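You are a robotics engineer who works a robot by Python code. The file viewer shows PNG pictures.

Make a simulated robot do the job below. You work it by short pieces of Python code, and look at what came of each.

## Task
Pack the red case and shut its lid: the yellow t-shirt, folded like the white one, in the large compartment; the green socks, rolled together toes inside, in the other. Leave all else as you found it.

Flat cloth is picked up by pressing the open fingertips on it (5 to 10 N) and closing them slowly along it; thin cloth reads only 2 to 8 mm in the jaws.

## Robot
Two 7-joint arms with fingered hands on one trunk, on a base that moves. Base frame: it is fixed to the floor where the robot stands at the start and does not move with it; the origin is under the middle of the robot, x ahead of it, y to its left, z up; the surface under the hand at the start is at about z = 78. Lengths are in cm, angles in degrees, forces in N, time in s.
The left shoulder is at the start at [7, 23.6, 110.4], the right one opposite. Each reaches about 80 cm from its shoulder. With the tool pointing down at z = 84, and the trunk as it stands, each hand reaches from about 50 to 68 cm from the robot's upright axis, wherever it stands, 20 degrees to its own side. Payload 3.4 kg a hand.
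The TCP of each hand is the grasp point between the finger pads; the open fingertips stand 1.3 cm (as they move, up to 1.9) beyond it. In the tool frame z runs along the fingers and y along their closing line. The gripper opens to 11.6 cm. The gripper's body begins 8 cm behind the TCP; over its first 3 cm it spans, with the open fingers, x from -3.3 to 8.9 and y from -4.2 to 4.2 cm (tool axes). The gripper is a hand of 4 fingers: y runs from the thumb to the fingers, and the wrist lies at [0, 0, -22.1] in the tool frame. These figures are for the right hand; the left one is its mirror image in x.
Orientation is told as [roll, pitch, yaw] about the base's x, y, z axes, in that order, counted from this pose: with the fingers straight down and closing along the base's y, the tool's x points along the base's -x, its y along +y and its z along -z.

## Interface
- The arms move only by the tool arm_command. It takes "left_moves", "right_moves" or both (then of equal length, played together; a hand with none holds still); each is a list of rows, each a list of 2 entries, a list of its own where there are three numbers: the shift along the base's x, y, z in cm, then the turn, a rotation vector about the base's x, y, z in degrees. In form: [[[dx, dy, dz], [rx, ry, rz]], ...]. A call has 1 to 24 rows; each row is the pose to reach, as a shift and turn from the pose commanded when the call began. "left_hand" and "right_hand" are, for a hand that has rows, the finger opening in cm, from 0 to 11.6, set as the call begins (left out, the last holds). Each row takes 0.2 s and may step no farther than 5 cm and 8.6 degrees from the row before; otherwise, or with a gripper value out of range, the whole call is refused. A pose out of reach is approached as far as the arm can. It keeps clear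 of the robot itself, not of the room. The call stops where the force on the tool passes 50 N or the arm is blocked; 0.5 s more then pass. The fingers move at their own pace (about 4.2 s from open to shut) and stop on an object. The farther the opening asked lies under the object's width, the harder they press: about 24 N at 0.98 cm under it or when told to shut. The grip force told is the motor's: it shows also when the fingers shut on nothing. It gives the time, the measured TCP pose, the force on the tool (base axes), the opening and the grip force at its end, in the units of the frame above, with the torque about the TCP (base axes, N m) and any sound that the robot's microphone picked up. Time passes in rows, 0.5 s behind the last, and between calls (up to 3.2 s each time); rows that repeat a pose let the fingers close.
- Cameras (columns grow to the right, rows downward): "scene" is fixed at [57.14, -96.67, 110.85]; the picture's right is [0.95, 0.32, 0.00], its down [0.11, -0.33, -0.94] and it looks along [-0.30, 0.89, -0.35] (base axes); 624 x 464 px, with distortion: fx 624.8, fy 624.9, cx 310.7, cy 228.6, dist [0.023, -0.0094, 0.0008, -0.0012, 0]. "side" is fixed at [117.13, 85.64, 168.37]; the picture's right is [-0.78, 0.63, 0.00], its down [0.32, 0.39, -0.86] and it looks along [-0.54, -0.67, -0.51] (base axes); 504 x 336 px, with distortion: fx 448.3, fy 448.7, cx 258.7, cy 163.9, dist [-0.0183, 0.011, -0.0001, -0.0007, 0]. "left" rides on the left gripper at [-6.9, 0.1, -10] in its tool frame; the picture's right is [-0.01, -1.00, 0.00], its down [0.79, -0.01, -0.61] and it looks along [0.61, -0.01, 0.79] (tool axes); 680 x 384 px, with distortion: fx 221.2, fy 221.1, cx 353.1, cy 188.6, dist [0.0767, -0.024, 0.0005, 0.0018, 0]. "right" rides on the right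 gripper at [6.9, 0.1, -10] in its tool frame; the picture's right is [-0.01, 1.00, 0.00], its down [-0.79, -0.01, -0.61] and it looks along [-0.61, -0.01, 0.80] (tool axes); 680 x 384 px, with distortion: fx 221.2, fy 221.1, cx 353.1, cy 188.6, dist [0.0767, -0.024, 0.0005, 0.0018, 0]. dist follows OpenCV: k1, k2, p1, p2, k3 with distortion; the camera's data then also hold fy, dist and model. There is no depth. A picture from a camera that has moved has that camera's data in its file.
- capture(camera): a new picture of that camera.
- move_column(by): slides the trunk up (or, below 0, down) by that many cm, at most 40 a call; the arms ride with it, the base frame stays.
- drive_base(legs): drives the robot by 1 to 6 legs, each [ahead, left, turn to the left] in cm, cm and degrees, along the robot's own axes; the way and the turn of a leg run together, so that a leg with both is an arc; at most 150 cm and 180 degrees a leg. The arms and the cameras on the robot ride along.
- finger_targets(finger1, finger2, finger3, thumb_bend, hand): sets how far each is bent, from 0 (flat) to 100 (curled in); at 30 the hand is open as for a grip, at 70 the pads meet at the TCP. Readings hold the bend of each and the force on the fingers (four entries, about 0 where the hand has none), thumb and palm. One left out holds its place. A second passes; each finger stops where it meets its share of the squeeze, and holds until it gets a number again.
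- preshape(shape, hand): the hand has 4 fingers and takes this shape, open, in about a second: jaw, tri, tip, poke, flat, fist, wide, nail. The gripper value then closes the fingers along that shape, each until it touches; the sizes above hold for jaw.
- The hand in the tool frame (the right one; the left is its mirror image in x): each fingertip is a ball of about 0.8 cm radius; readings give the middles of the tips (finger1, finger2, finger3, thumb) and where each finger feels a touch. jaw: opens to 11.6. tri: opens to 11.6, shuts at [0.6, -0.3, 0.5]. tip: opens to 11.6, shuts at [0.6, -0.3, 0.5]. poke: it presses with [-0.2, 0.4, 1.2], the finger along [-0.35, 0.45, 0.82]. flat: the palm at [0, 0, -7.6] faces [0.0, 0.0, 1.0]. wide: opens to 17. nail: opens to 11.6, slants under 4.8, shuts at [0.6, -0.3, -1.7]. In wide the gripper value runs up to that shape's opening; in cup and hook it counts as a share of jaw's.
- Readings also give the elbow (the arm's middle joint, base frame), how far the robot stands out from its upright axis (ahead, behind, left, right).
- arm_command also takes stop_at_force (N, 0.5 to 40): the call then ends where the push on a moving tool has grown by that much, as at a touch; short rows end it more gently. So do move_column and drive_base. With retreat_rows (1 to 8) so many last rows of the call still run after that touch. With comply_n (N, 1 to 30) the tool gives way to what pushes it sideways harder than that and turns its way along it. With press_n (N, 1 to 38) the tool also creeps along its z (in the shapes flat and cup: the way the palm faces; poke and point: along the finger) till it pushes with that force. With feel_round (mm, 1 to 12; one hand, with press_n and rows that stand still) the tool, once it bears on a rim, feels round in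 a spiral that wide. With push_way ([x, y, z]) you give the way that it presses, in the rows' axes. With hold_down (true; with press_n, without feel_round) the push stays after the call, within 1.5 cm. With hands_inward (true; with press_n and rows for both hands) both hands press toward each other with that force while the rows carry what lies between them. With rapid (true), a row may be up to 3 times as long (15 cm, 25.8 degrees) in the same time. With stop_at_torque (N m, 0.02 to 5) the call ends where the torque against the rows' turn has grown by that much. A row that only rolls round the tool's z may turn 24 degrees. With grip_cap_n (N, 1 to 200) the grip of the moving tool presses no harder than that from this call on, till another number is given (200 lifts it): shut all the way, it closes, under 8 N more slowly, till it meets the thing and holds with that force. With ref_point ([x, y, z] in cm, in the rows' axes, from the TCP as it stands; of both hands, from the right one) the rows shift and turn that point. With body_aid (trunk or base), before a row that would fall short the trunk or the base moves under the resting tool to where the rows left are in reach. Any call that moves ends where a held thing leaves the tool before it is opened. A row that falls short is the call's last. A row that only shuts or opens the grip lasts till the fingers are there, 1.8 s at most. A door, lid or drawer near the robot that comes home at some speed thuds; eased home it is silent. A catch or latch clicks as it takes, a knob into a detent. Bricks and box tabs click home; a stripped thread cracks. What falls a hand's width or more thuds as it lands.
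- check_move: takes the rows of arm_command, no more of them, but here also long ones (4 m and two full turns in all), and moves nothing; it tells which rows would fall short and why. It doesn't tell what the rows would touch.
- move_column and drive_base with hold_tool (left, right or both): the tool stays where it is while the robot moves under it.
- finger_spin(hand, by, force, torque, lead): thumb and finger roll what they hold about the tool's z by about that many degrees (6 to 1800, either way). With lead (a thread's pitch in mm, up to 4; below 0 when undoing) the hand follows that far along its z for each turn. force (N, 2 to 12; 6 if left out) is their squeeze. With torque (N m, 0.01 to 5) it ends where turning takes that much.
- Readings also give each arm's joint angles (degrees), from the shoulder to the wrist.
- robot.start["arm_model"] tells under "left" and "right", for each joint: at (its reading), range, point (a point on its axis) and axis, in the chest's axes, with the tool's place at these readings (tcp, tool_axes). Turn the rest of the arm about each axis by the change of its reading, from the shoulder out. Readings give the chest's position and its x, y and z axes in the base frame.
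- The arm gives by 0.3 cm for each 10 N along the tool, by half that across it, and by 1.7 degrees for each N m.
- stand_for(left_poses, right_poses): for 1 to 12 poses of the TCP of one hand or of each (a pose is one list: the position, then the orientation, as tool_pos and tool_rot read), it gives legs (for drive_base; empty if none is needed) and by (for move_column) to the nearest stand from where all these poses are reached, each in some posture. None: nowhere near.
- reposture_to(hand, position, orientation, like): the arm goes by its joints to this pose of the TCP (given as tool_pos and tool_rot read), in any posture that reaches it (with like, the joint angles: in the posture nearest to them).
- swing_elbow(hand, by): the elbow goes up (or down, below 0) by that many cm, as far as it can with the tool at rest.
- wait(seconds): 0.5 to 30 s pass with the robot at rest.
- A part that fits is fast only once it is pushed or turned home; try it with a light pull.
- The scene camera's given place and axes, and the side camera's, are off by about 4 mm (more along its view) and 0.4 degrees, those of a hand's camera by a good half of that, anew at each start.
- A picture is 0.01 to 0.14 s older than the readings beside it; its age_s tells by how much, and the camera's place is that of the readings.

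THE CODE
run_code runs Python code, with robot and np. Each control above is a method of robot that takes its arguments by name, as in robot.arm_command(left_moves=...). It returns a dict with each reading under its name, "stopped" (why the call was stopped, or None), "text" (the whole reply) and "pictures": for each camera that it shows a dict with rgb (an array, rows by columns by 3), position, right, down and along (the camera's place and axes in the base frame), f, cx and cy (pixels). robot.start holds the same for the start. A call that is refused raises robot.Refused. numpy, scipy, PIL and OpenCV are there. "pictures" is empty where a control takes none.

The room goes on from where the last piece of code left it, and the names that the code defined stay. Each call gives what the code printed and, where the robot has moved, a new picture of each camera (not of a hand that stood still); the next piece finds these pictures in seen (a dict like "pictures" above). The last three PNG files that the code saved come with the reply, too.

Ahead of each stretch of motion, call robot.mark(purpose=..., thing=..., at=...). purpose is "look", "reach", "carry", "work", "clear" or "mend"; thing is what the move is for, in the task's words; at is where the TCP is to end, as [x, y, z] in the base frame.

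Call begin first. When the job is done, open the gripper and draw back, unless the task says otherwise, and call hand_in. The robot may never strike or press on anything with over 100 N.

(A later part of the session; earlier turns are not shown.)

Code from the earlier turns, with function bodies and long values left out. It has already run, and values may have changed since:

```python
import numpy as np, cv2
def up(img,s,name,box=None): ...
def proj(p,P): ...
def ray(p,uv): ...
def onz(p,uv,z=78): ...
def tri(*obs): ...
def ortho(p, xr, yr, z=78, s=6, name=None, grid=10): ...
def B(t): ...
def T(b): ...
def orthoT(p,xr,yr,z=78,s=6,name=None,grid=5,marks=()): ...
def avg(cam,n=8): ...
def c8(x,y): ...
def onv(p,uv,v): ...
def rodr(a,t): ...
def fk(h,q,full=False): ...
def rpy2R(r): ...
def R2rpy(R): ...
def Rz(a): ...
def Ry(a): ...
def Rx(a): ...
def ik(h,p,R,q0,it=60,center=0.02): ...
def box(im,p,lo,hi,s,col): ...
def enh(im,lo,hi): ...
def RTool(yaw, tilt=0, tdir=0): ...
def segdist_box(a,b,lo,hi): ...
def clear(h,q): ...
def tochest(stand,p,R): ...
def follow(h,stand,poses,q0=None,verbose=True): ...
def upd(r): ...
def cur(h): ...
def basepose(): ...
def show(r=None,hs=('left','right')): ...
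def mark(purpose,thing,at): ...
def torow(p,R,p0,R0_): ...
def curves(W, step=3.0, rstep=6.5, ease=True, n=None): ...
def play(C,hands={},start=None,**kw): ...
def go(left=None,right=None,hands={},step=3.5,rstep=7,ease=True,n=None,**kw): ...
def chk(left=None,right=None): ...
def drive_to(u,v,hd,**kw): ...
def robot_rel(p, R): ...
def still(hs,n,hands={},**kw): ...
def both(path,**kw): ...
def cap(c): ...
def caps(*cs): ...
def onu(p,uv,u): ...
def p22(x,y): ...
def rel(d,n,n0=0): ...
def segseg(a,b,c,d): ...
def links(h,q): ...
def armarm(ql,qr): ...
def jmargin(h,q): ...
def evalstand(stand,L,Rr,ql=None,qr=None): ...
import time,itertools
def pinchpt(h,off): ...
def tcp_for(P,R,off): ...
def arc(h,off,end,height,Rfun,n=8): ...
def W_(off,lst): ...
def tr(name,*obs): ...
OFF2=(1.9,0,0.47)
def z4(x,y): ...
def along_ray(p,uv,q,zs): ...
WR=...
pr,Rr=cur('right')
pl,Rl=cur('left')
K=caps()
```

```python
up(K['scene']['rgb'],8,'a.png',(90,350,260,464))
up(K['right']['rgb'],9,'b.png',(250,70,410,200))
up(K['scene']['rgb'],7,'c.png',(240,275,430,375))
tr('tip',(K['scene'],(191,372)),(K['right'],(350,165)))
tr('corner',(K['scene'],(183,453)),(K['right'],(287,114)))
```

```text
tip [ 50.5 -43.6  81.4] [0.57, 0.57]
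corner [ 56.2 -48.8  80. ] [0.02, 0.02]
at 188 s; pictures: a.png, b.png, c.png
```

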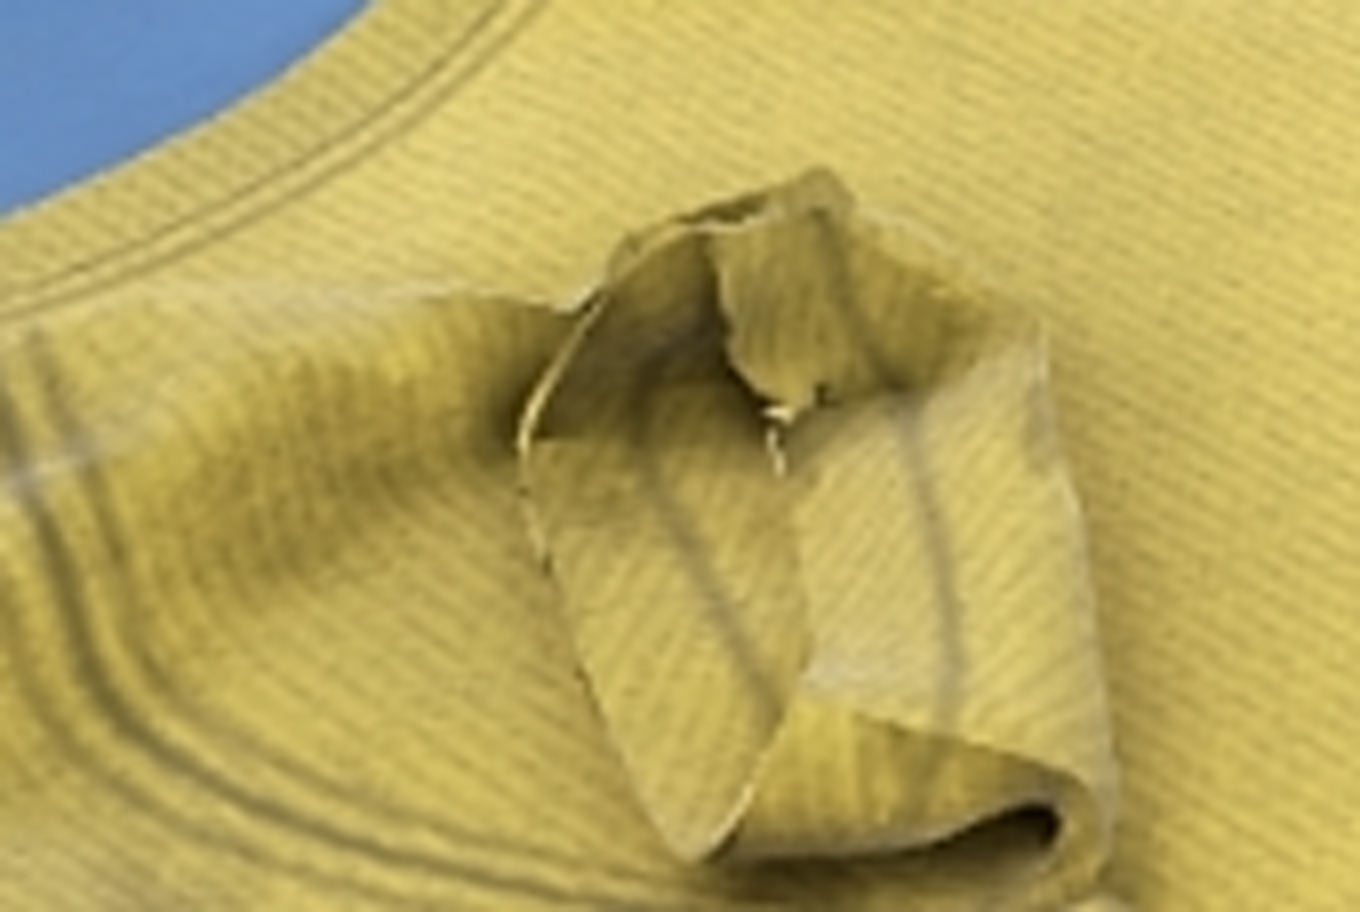

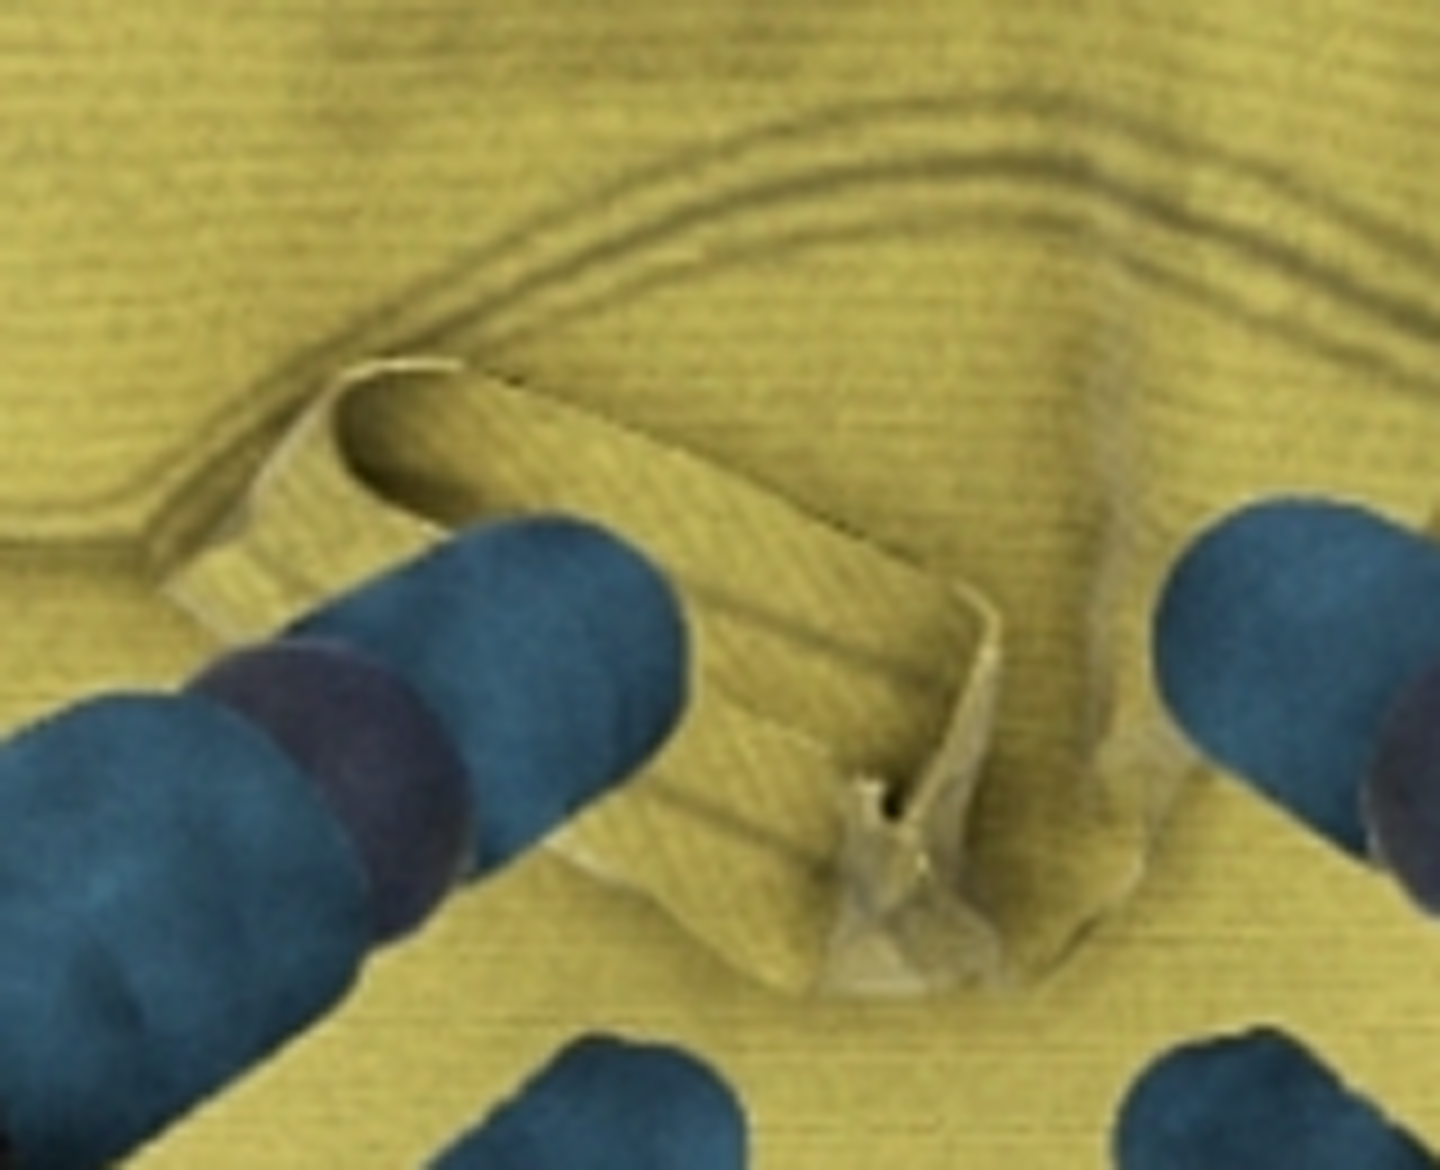

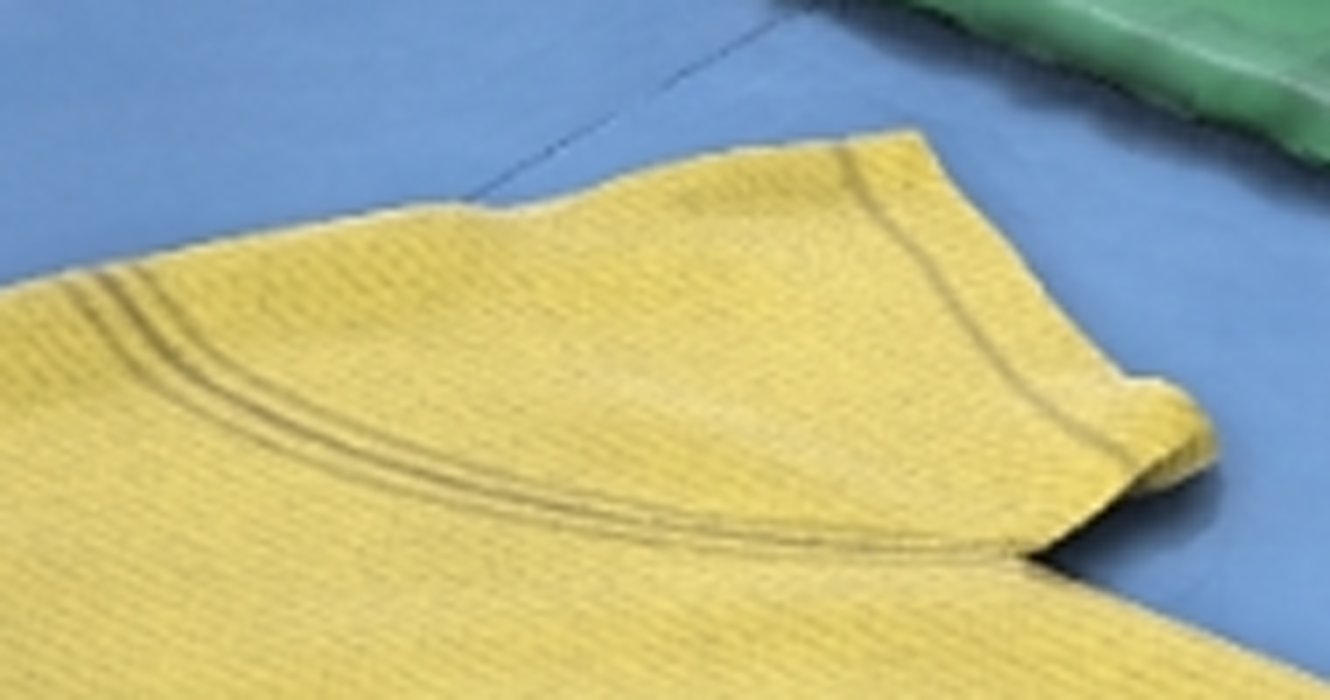

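```python
Ls=[((52.4,-21.4,79.6),RTool(-31)),((52,-31,90),RTool(0,20,90)),((51.5,-44,82),RTool(31,40,121))]
Rh=[((85,-29,81),Rx(-15)@RTool(180,28,0)),((85,-35,86),Rx(15)@RTool(180,28,0)),((85,-42,81.5),Rx(45)@RTool(180,25,0))]
Lh=[((85,-29,81),Rx(-25)@RTool(0,28,0)),((85,-35,86),Rx(10)@RTool(0,28,0)),((85,-42,81.5),Rx(40)@RTool(0,28,0))]
def ev1(h,stand,P,q0=[95,45,-115,100,-100,65,0]):
    o=follow(h,stand,P,q0,False);return np.round([max(x[1] for x in o),min(x[2] for x in o),min(jmargin(h,x[0]) for x in o)],1)
for s_ in itertools.product((20,24),(-38,-44,-50),(-10,0,10,20),(117.5,)):
    print(s_,ev1('left',s_,Ls),ev1('right',s_,Rh),ev1('left',s_,Lh))
```

```text
(20, -38, -10, 117.5) [ 0.1 11.2  8.2] [21.1 10.7  3. ] [ 7.5 10.5  3. ]
(20, -38, 0, 117.5) [ 6.  10.3  3. ] [13.6 10.9  3. ] [13.1 10.5  3. ]
(20, -38, 10, 117.5) [18.5  9.6  3. ] [ 1.4 11.4  4.3] [24.3 10.3  3. ]
(20, -38, 20, 117.5) [28.1  8.7  3. ] [ 0.  15.6 27.3] [38.3  9.8  3. ]
(20, -44, -10, 117.5) [ 0.  11.   6.9] [27.2 10.5  3. ] [ 0.6 11.7  7.7]
(20, -44, 0, 117.5) [ 0.1 12.8  9. ] [17.2 10.8  3. ] [13.2 10.3  3. ]
(20, -44, 10, 117.5) [ 5.3 10.4  3. ] [ 7.3 11.   3. ] [27.8 10.   3. ]
(20, -44, 20, 117.5) [17.1  9.6  3. ] [ 1.2 12.1  7.9] [28.3 10.   3. ]
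(20, -50, -10, 117.5) [ 0.5 10.5  3. ] [39.3 10.2  3. ] [ 0.  15.2 25. ]
(20, -50, 0, 117.5) [ 0.  12.3 11.8] [23.8 10.8  3. ] [ 1.4 10.9  3.6]
(20, -50, 10, 117.5) [ 0.1 13.1  8. ] [12.2 11.   3. ] [14.  10.3  3. ]
(20, -50, 20, 117.5) [ 5.2 10.5  3. ] [35.4 11.   3. ] [31.7  9.8  3. ]
(24, -38, -10, 117.5) [1.5 8.1 3. ] [21.5 10.4  3. ] [ 5.2 10.4  3. ]
(24, -38, 0, 117.5) [2.8 8.8 3. ] [11.5 10.7  3. ] [23.9  9.9  3. ]
(24, -38, 10, 117.5) [14.7  8.3  3. ] [ 0.1 13.1 12.2] [35.4  9.6  3. ]
(24, -38, 20, 117.5) [24.   6.9  3. ] [ 0.  16.6 32.1] [36.5  9.4  3. ]
(24, -44, -10, 117.5) [3.1 7.1 3. ] [30.1 10.3  3. ] [ 0.  13.7 17. ]
(24, -44, 0, 117.5) [0.1 8.8 7. ] [19.  10.7  3. ] [ 8.3 10.3  3. ]
(24, -44, 10, 117.5) [1.7 9.3 3. ] [ 9.5 10.9  3. ] [18.2 10.   3. ]
(24, -44, 20, 117.5) [12.6  9.   3. ] [ 0.  13.6 15.7] [38.4  9.4  3. ]
(24, -50, -10, 117.5) [ 6.6 10.3  3. ] [38.1 10.2  3. ] [ 0.  16.5 27.4]
(24, -50, 0, 117.5) [0.1 8.9 4.3] [24.  10.6  3. ] [ 0.1 12.9 12.1]
(24, -50, 10, 117.5) [ 0.1 10.4 10. ] [15.7 10.9  3. ] [12.4 10.1  3. ]
(24, -50, 20, 117.5) [ 1.2 10.7  3. ] [ 5.5 11.   3. ] [30.7  9.6  3. ]
at 188 s; pictures: none, as the robot has not moved
```

```python
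mark('reach','yellow t-shirt',(52.4,-21.4,79.6))
r=drive_to(20,-49,-6)
show()
Rc=RTool(-31)
r=go(left=[((62,-23,90),RTool(10)),((53,-21.3,85),Rc)],right=[((50,-57,95),RTool(90)),((47,-66,96),RTool(90))],hands={'left':3.2},step=3.2,rstep=7.5)
show()
K=caps()
orthoT(K['left'],(36,70),(-40,-8),z=78.6,s=28,grid=2,name='a.png')
```

```text
t 189.2 stopped None base [ 19.9 -48.8  -6.1 117.5]
  left [ 74.92 -29.55  90.96] rpy [-6.4 -7.7 53.9] F [0.4 0.1 0.8] w 1.62 g 0.0 ff [0.0, 0.0, 0.0, 0.0, 0.1, 0.0] q [ 106   49 -119   99  -92   68   19] el [ 51.  -9. 122.]
  right [ 52.49 -47.45  91.  ] rpy [  0.2   5.1 103.8] F [-0.6  6.6  2.9] w 2.61 g 0.1 ff [0.0, 0.0, 0.1, 0.0, 0.0, 0.1] q [ 92   5 -99 107 -92  86  82] el [ 52. -76. 118.]
t 193.3 stopped None base [ 19.9 -48.8  -6.1 117.5]
  left [ 52.97 -21.23  85.01] rpy [  0.1  -0.3 -30.9] F [ 0.4  0.4 -0.5] w 3.3 g 0.0 ff [0.1, 0.0, 0.1, 0.1, 0.0, 0.0] q [ 102   93 -126  139 -109   74  -66] el [ 34.   1. 116.]
  right [ 46.98 -65.96  96.03] rpy [-0.1  0.2 89.8] F [0.1 6.  2.5] w 2.61 g 0.0 ff [0.1, 0.0, 0.1, 0.0, 0.0, 0.0] q [ 96  55 -93 144 -87  88  83] el [ 40. -96. 119.]
at 193 s; pictures: scene, right, left, side, a.png
```

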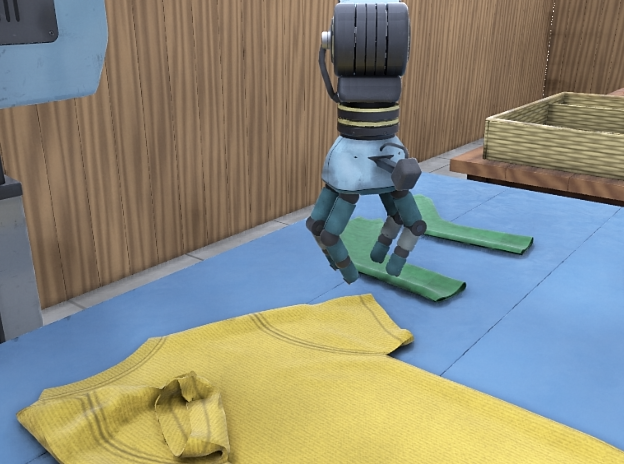

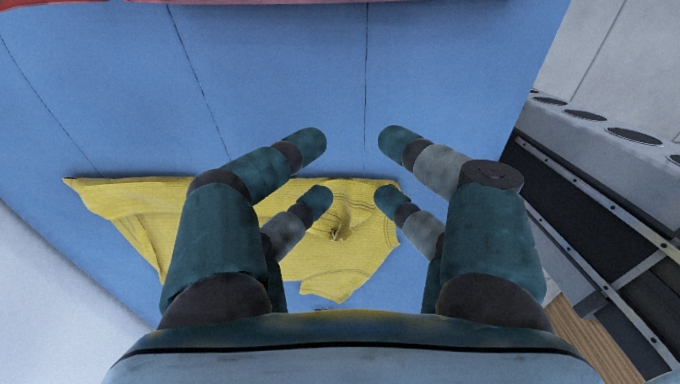

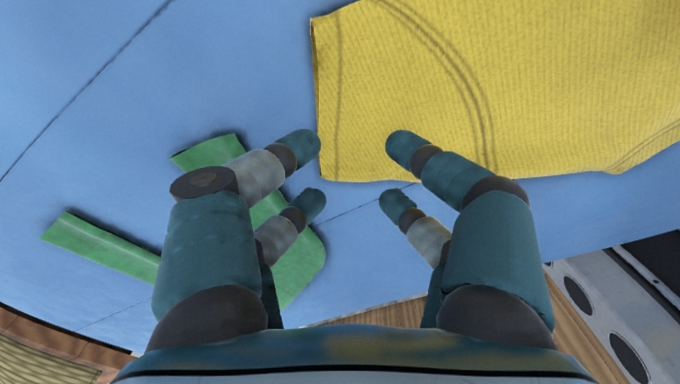

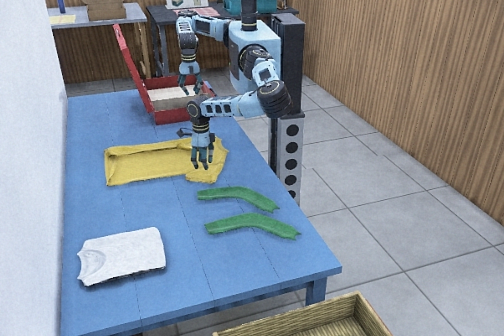

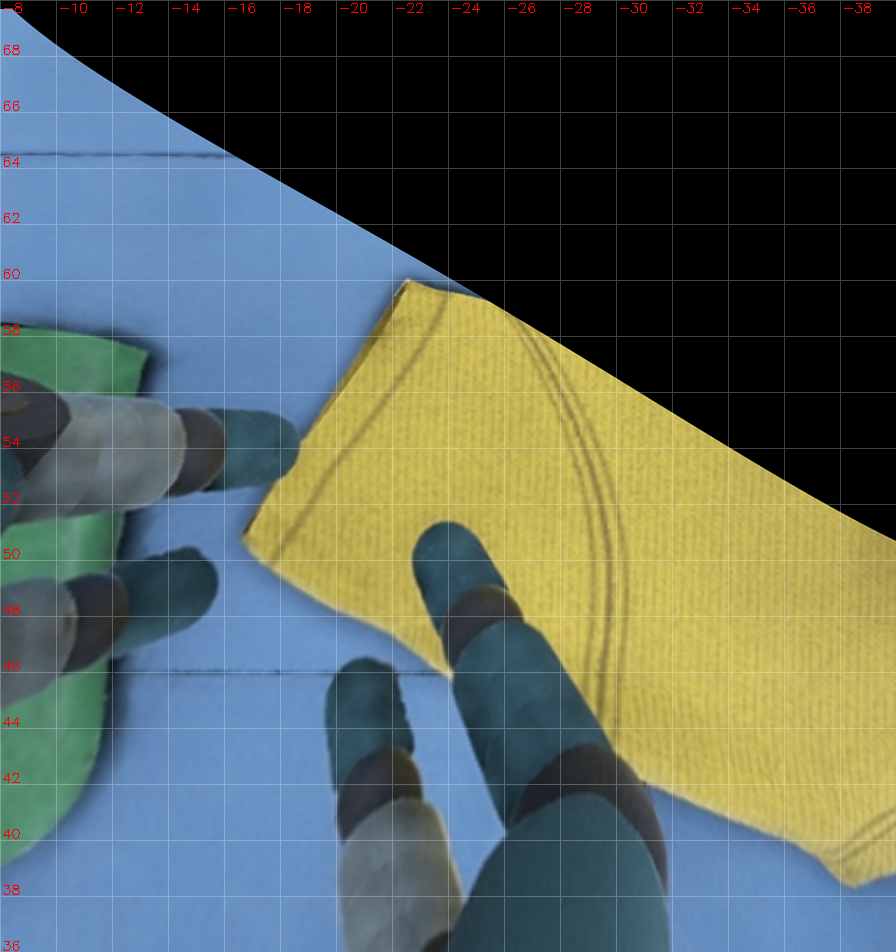

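```python
Rc=RTool(-32)
FOLD=[((52.4,-23,85),RTool(-28,3,90)),((52,-28,89.8),RTool(-15,12,95)),((51.8,-34.5,91),RTool(0,22,100)),((51.6,-40.5,88),RTool(16,32,112)),((51.6,-43.6,83),RTool(31,40,121))]
r=chk(left=[((52.55,-21.5,79.7),Rc)]+FOLD)
r=go(left=[((52.55,-21.5,79.85),Rc)],step=1.4)
r=still(('left',),7,press_n=8)
show(hs=('left',))
r=still(('left',),3,hands={'left':0},press_n=8)
show(hs=('left',))
K=caps('left');up(K['left']['rgb'],4,'b.png',(190,0,530,300))
```

```text
every row is in reach
left fingertips at the last pose, as now bent (base frame): [[35.4, -55.9, 84.2], [31.7, -56.7, 84.2], [32.4, -60.2, 81.1], [36.2, -59.6, 81.2]]
t 196.6 stopped None base [ 19.9 -48.8  -6.1 117.5]
  left [ 52.52 -21.55  79.55] rpy [  0.    0.  -32.1] F [0.3 0.4 8.8] w 3.08 g 0.0 ff [0.0, 0.0, 0.0, 0.1, 0.1, 0.1] q [  94   86 -130  133 -116   64  -62] el [ 37.   0. 116.]
t 199.0 stopped None base [ 19.9 -48.8  -6.1 117.5]
  left [ 52.57 -21.62  79.65] rpy [ -0.1   0.1 -32.1] F [-1.  -0.1  6.6] w 0.0 g 24.2 ff [0.0, 0.1, 0.0, 0.0, 0.1, 0.0] q [  94   86 -130  133 -116   65  -63] el [ 37.   0. 116.]
at 199 s; pictures: scene, left, side, b.png
```

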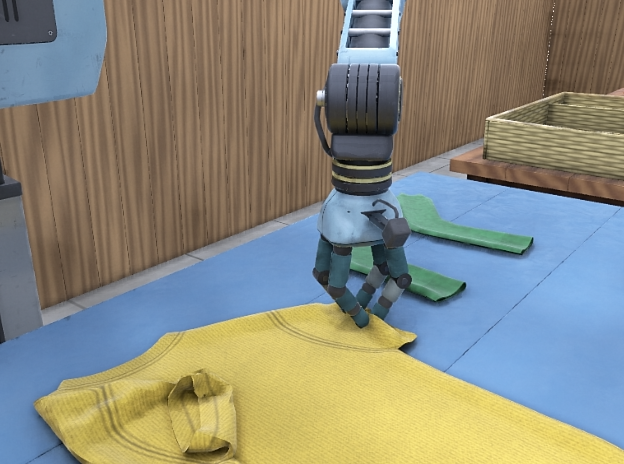

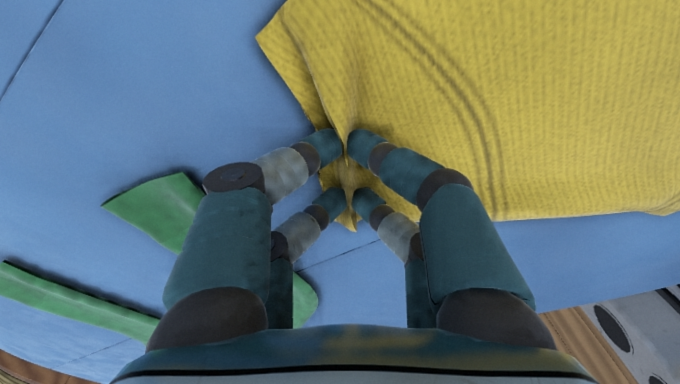

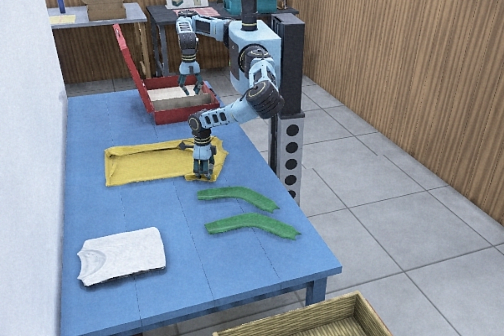

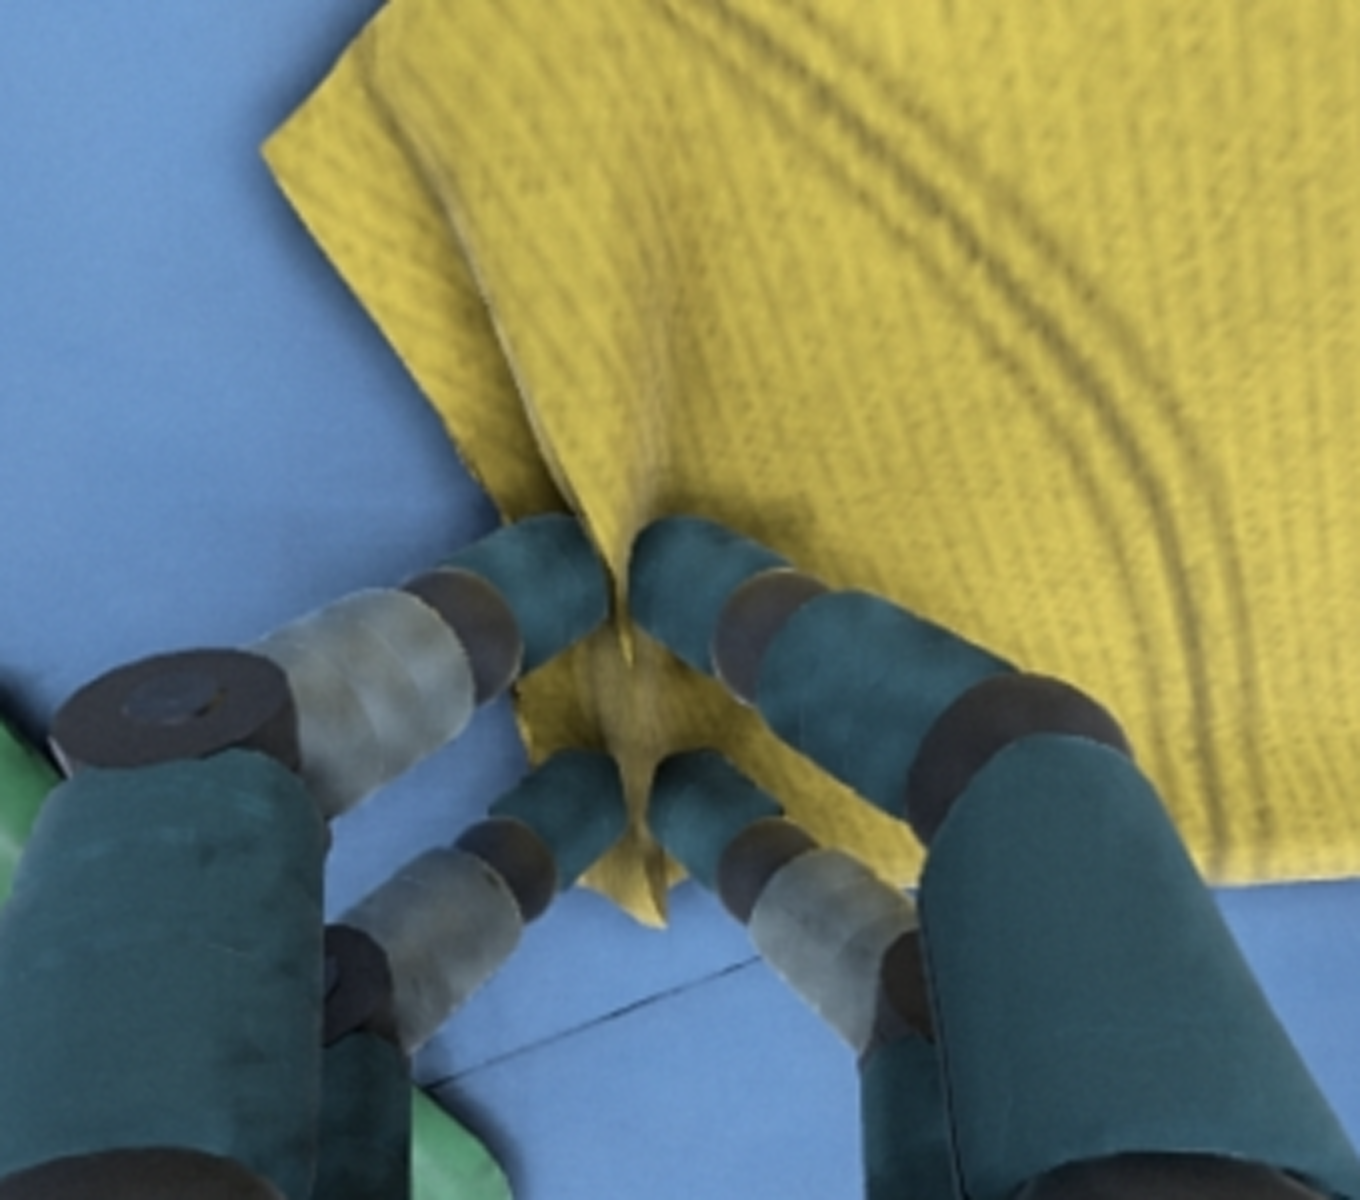

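```python
FOLD=[((52.4,-22.5,84.5),RTool(-28,3,90)),((52.2,-26.5,89),RTool(-15,12,95)),((52,-32.5,90.3),RTool(0,22,100)),((52,-38,88),RTool(16,32,112)),((52,-41,83.5),RTool(31,40,121))]
mark('work','yellow t-shirt',FOLD[-1][0])
r=go(left=FOLD,step=1.9,rstep=5.5)
show(hs=('left',))
K=caps()
orthoT(K['scene'],(32,82),(-62,-10),z=79,s=20,name='a.png')
orthoT(K['side'],(30,95),(-70,-10),z=78.6,s=16,name='b.png')
orthoT(K['right'],(30,95),(-70,-10),z=79,s=16,name='c.png')
```

```text
t 203.7 stopped None base [ 19.9 -48.8  -6.1 117.4]
  left [ 52.   -40.87  83.18] rpy [39.9  0.2 31. ] F [-0.2 -2.2  0.2] w 0.0 g 23.7 ff [0.0, 0.0, 0.0, 0.0, 0.1, 0.0] q [  84   13 -114   94  -79  100   29] el [ 57. -25. 113.]
at 204 s; pictures: scene, left, side, a.png, b.png, c.png
```

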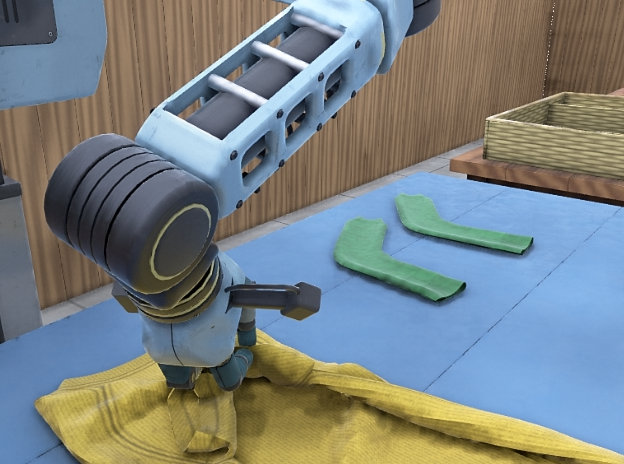

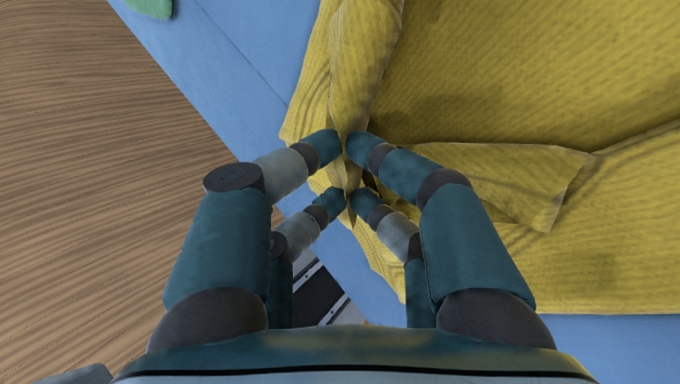

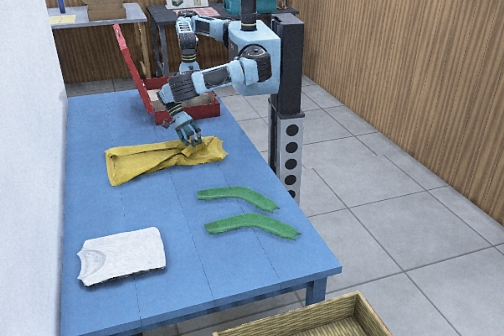

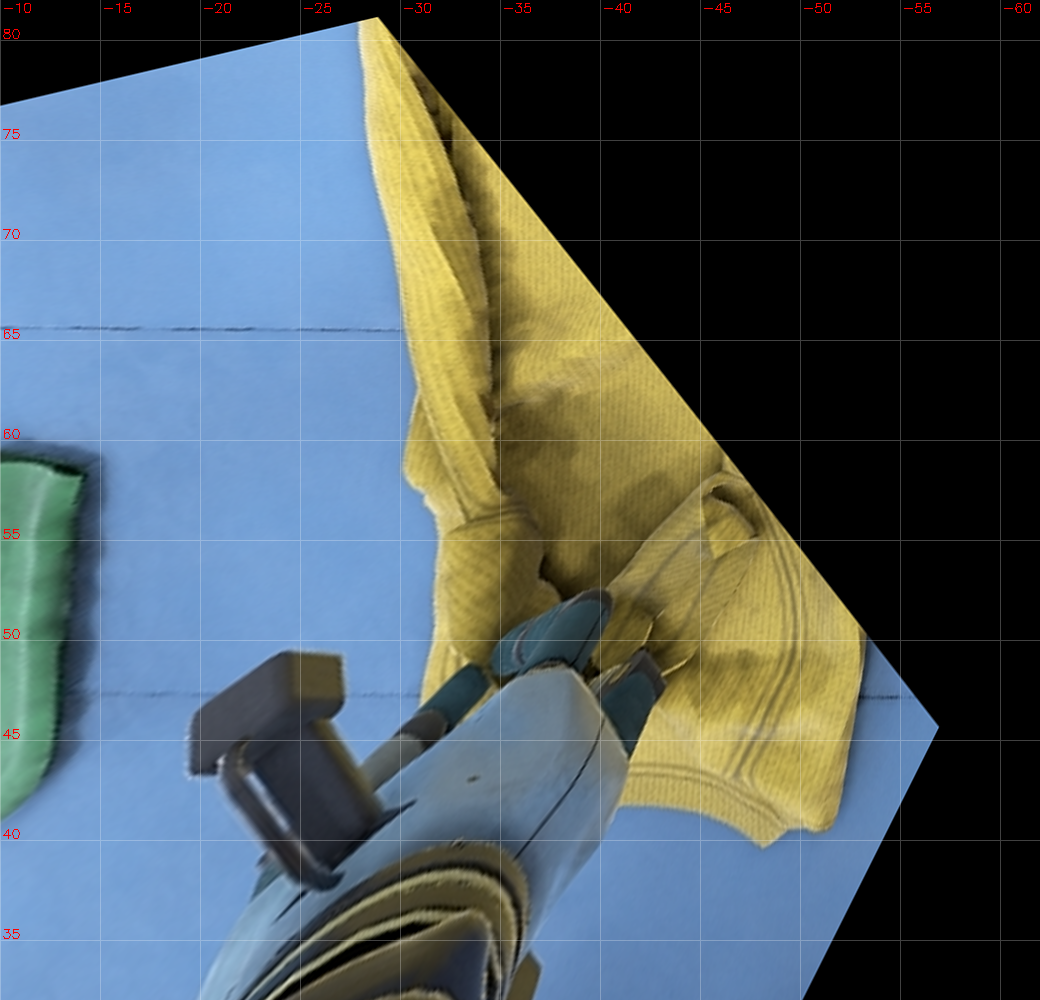

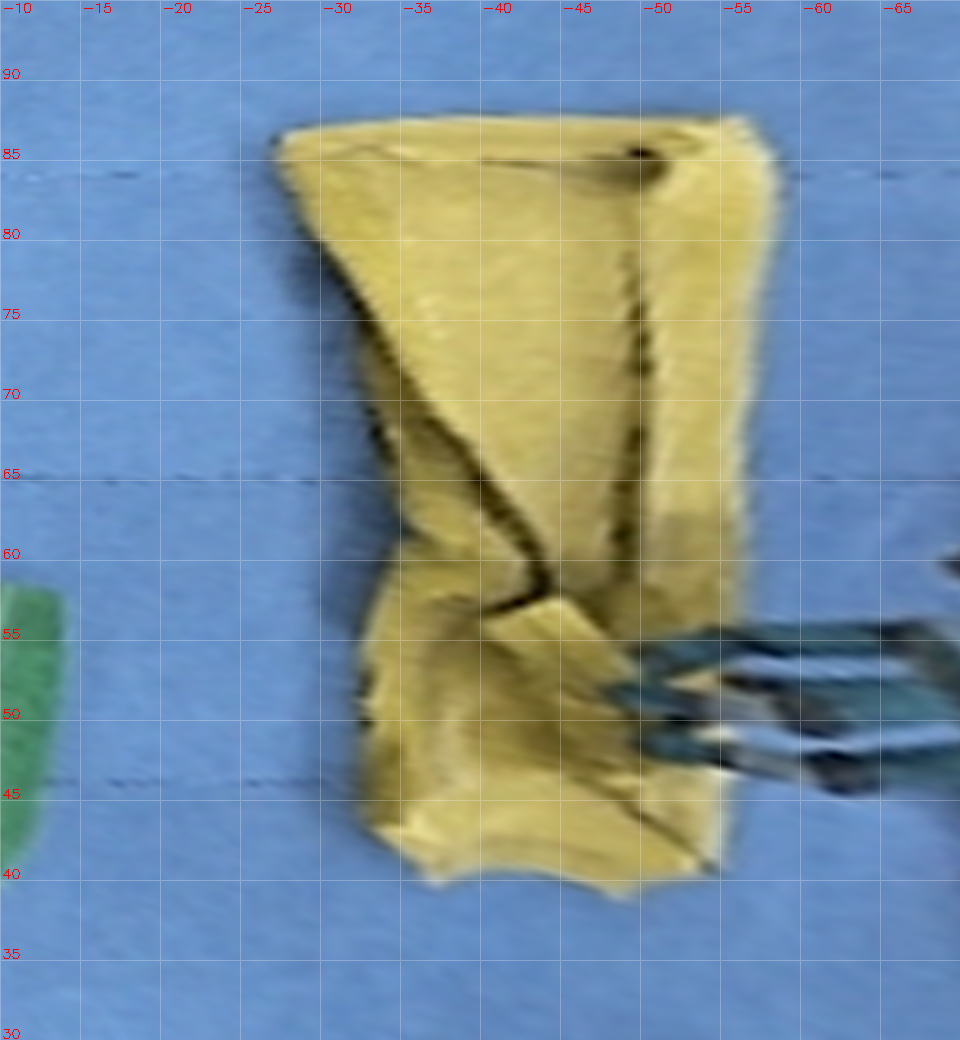

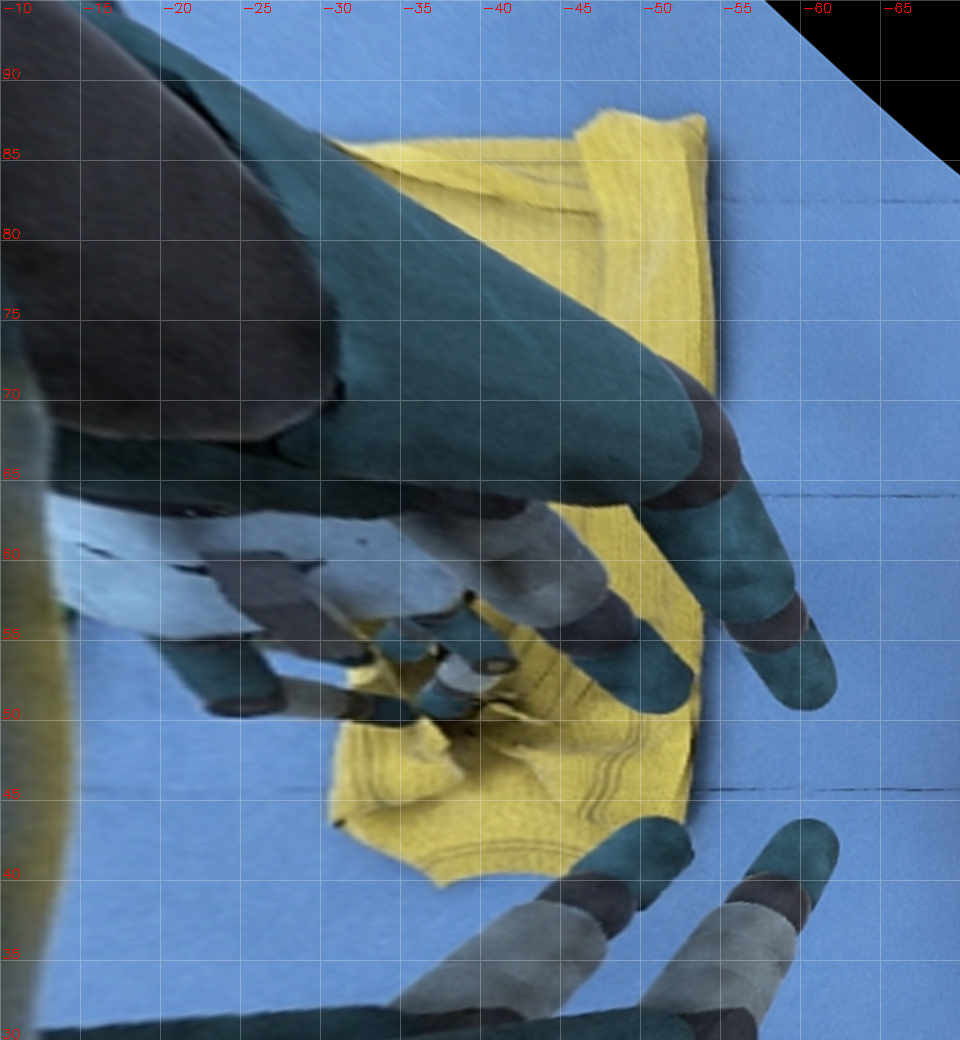

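```python
r=go(left=[((51.6,-43.4,83.2),RTool(31,42,121)),((51.5,-43.8,82.0),RTool(31,43,121))],step=1.0)
show(hs=('left',))
K=caps()
up(K['scene']['rgb'],3.5,'a.png',(200,300,624,464))
orthoT(K['side'],(30,95),(-70,-10),z=78.6,s=16,name='b.png')
orthoT(K['right'],(30,95),(-70,-10),z=79,s=16,name='c.png')
```

```text
t 205.3 stopped None base [ 19.9 -48.8  -6.1 117.4]
  left [ 51.45 -43.84  81.97] rpy [43.1 -0.2 30.9] F [-0.2 -2.1  0.6] w 0.0 g 24.3 ff [0.0, 0.1, 0.0, 0.0, 0.0, 0.1] q [  80    5 -114   85  -78  102   29] el [ 56. -29. 112.]
at 206 s; pictures: scene, left, side, a.png, b.png, c.png
```

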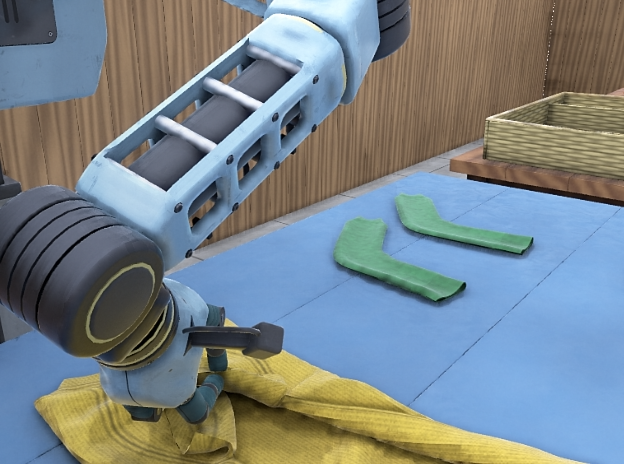

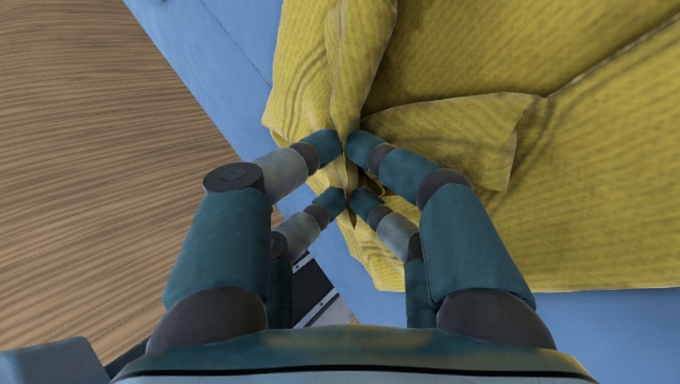

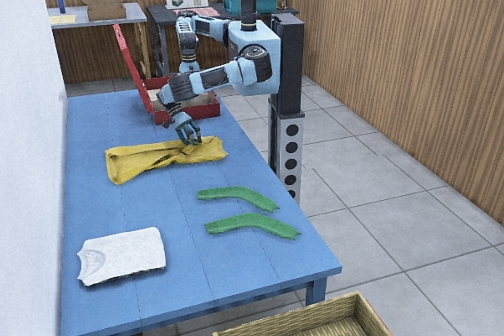

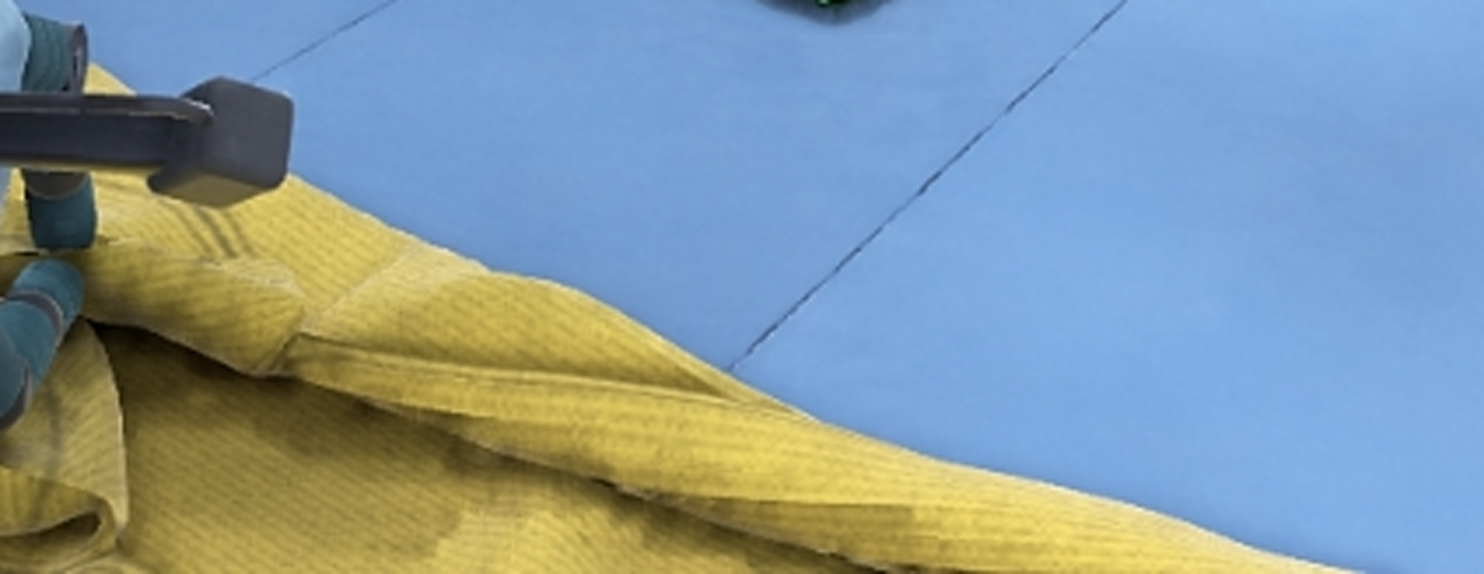

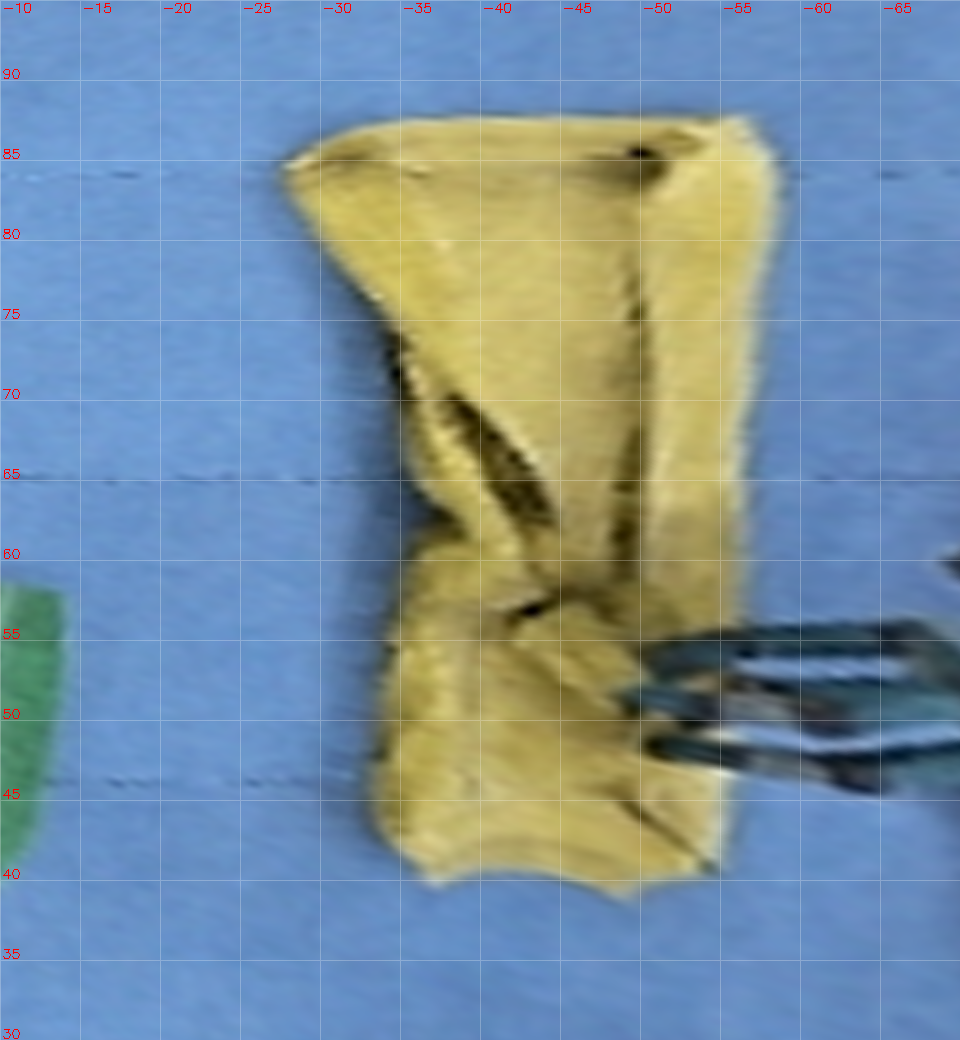

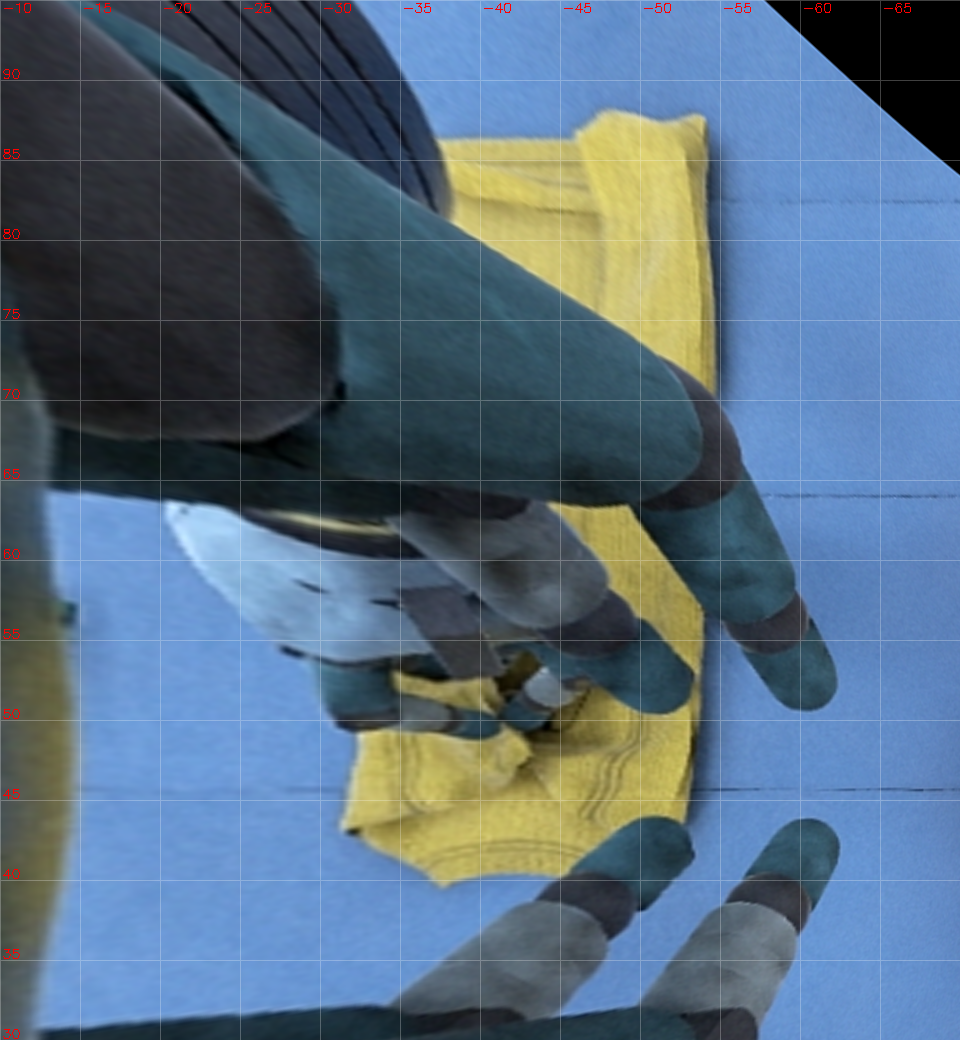

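```python
OFF3=(-1.9,0,0.47)
Ls=[((51.5,-43.8,82.0),RTool(31,22,121)),((52,-37,89),RTool(15,15,110)),((52,-29,90),RTool(0,12,90)),((52,-38,88),RTool(16,18,110)),((51.5,-43.8,82.0),RTool(31,22,121))]
Rs=W_(OFF3,[((84.4,-31.3,79.05),RTool(212,18,32)),((85,-30.5,83),RTool(200,20,20)),((85.5,-32,86),Rx(10)@RTool(185,22,0)),((85.5,-38,84.5),Rx(30)@RTool(180,22,0)),((85.5,-40.5,81),Rx(48)@RTool(180,22,0))])
res=[]
for s_ in itertools.product((18,21,24),(-42,-45,-48),(10,15,20,25),(117.5,)):
    e=evalstand(s_,Ls,Rs,[80,5,-114,85,-78,102,29],[95,30,-110,80,-100,65,-20]);res.append((s_,np.round(e,1)))
for s_,e in sorted(res,key=lambda x:(x[1][0]>0.5,-min(x[1][1],x[1][2])))[:12]:print(s_,e,ev1('left',s_,Ls,[80,5,-114,85,-78,102,29]),ev1('right',s_,Rs))
```

```text
(24, -48, 25, 117.5) [1.000e-01 8.600e+00 3.600e+00 5.510e+01 1.203e+02] [0.1 8.6 6.4] [ 0.  17.3 37.8]
(24, -45, 20, 117.5) [1.000e-01 8.800e+00 2.200e+00 5.360e+01 1.223e+02] [0.1 8.8 5.9] [ 0.  16.8 35. ]
(24, -48, 20, 117.5) [1.000e-01 9.800e+00 1.000e+00 4.260e+01 1.249e+02] [ 0.1  9.8 10.8] [ 0.  15.2 26.9]
(24, -42, 15, 117.5) [  0.2   9.4   0.7  51.5 123.5] [0.2 9.4 5.4] [ 0.  16.1 31.9]
(21, -48, 25, 117.5) [  0.2  11.2   0.   40.9 113.2] [ 0.2 11.2  4.5] [ 0.  16.3 32.9]
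(24, -45, 15, 117.5) [ 1.000e-01  1.010e+01 -5.000e-01  4.060e+01  1.268e+02] [ 0.1 10.1 10.4] [ 0.  14.7 23.9]
(21, -45, 20, 117.5) [  0.2  11.5  -1.4  38.  115.7] [ 0.2 11.5  4.3] [ 0.  15.5 29. ]
(24, -42, 10, 117.5) [ 1.000e-01  9.800e+00 -2.000e+00  3.760e+01  1.279e+02] [ 0.1  9.8 10. ] [ 0.  14.  20.3]
(24, -48, 15, 117.5) [  0.2  10.9  -2.5  23.2 129.6] [ 0.  10.9 14.4] [ 0.2 12.9 12.4]
(21, -42, 15, 117.5) [  0.2  11.5  -2.8  33.9 117.3] [ 0.2 11.5  4.1] [ 0.  14.8 24.6]
(21, -48, 20, 117.5) [  0.3  12.6  -3.3  18.9 118.2] [ 0.1 12.6  9.3] [ 0.3 13.5 16.5]
(24, -45, 10, 117.5) [  0.4  10.4  -3.5  21.5 131.3] [ 0.  10.4 12.7] [ 0.4 12.4  9.4]
at 206 s; pictures: none, as the robot has not moved
```

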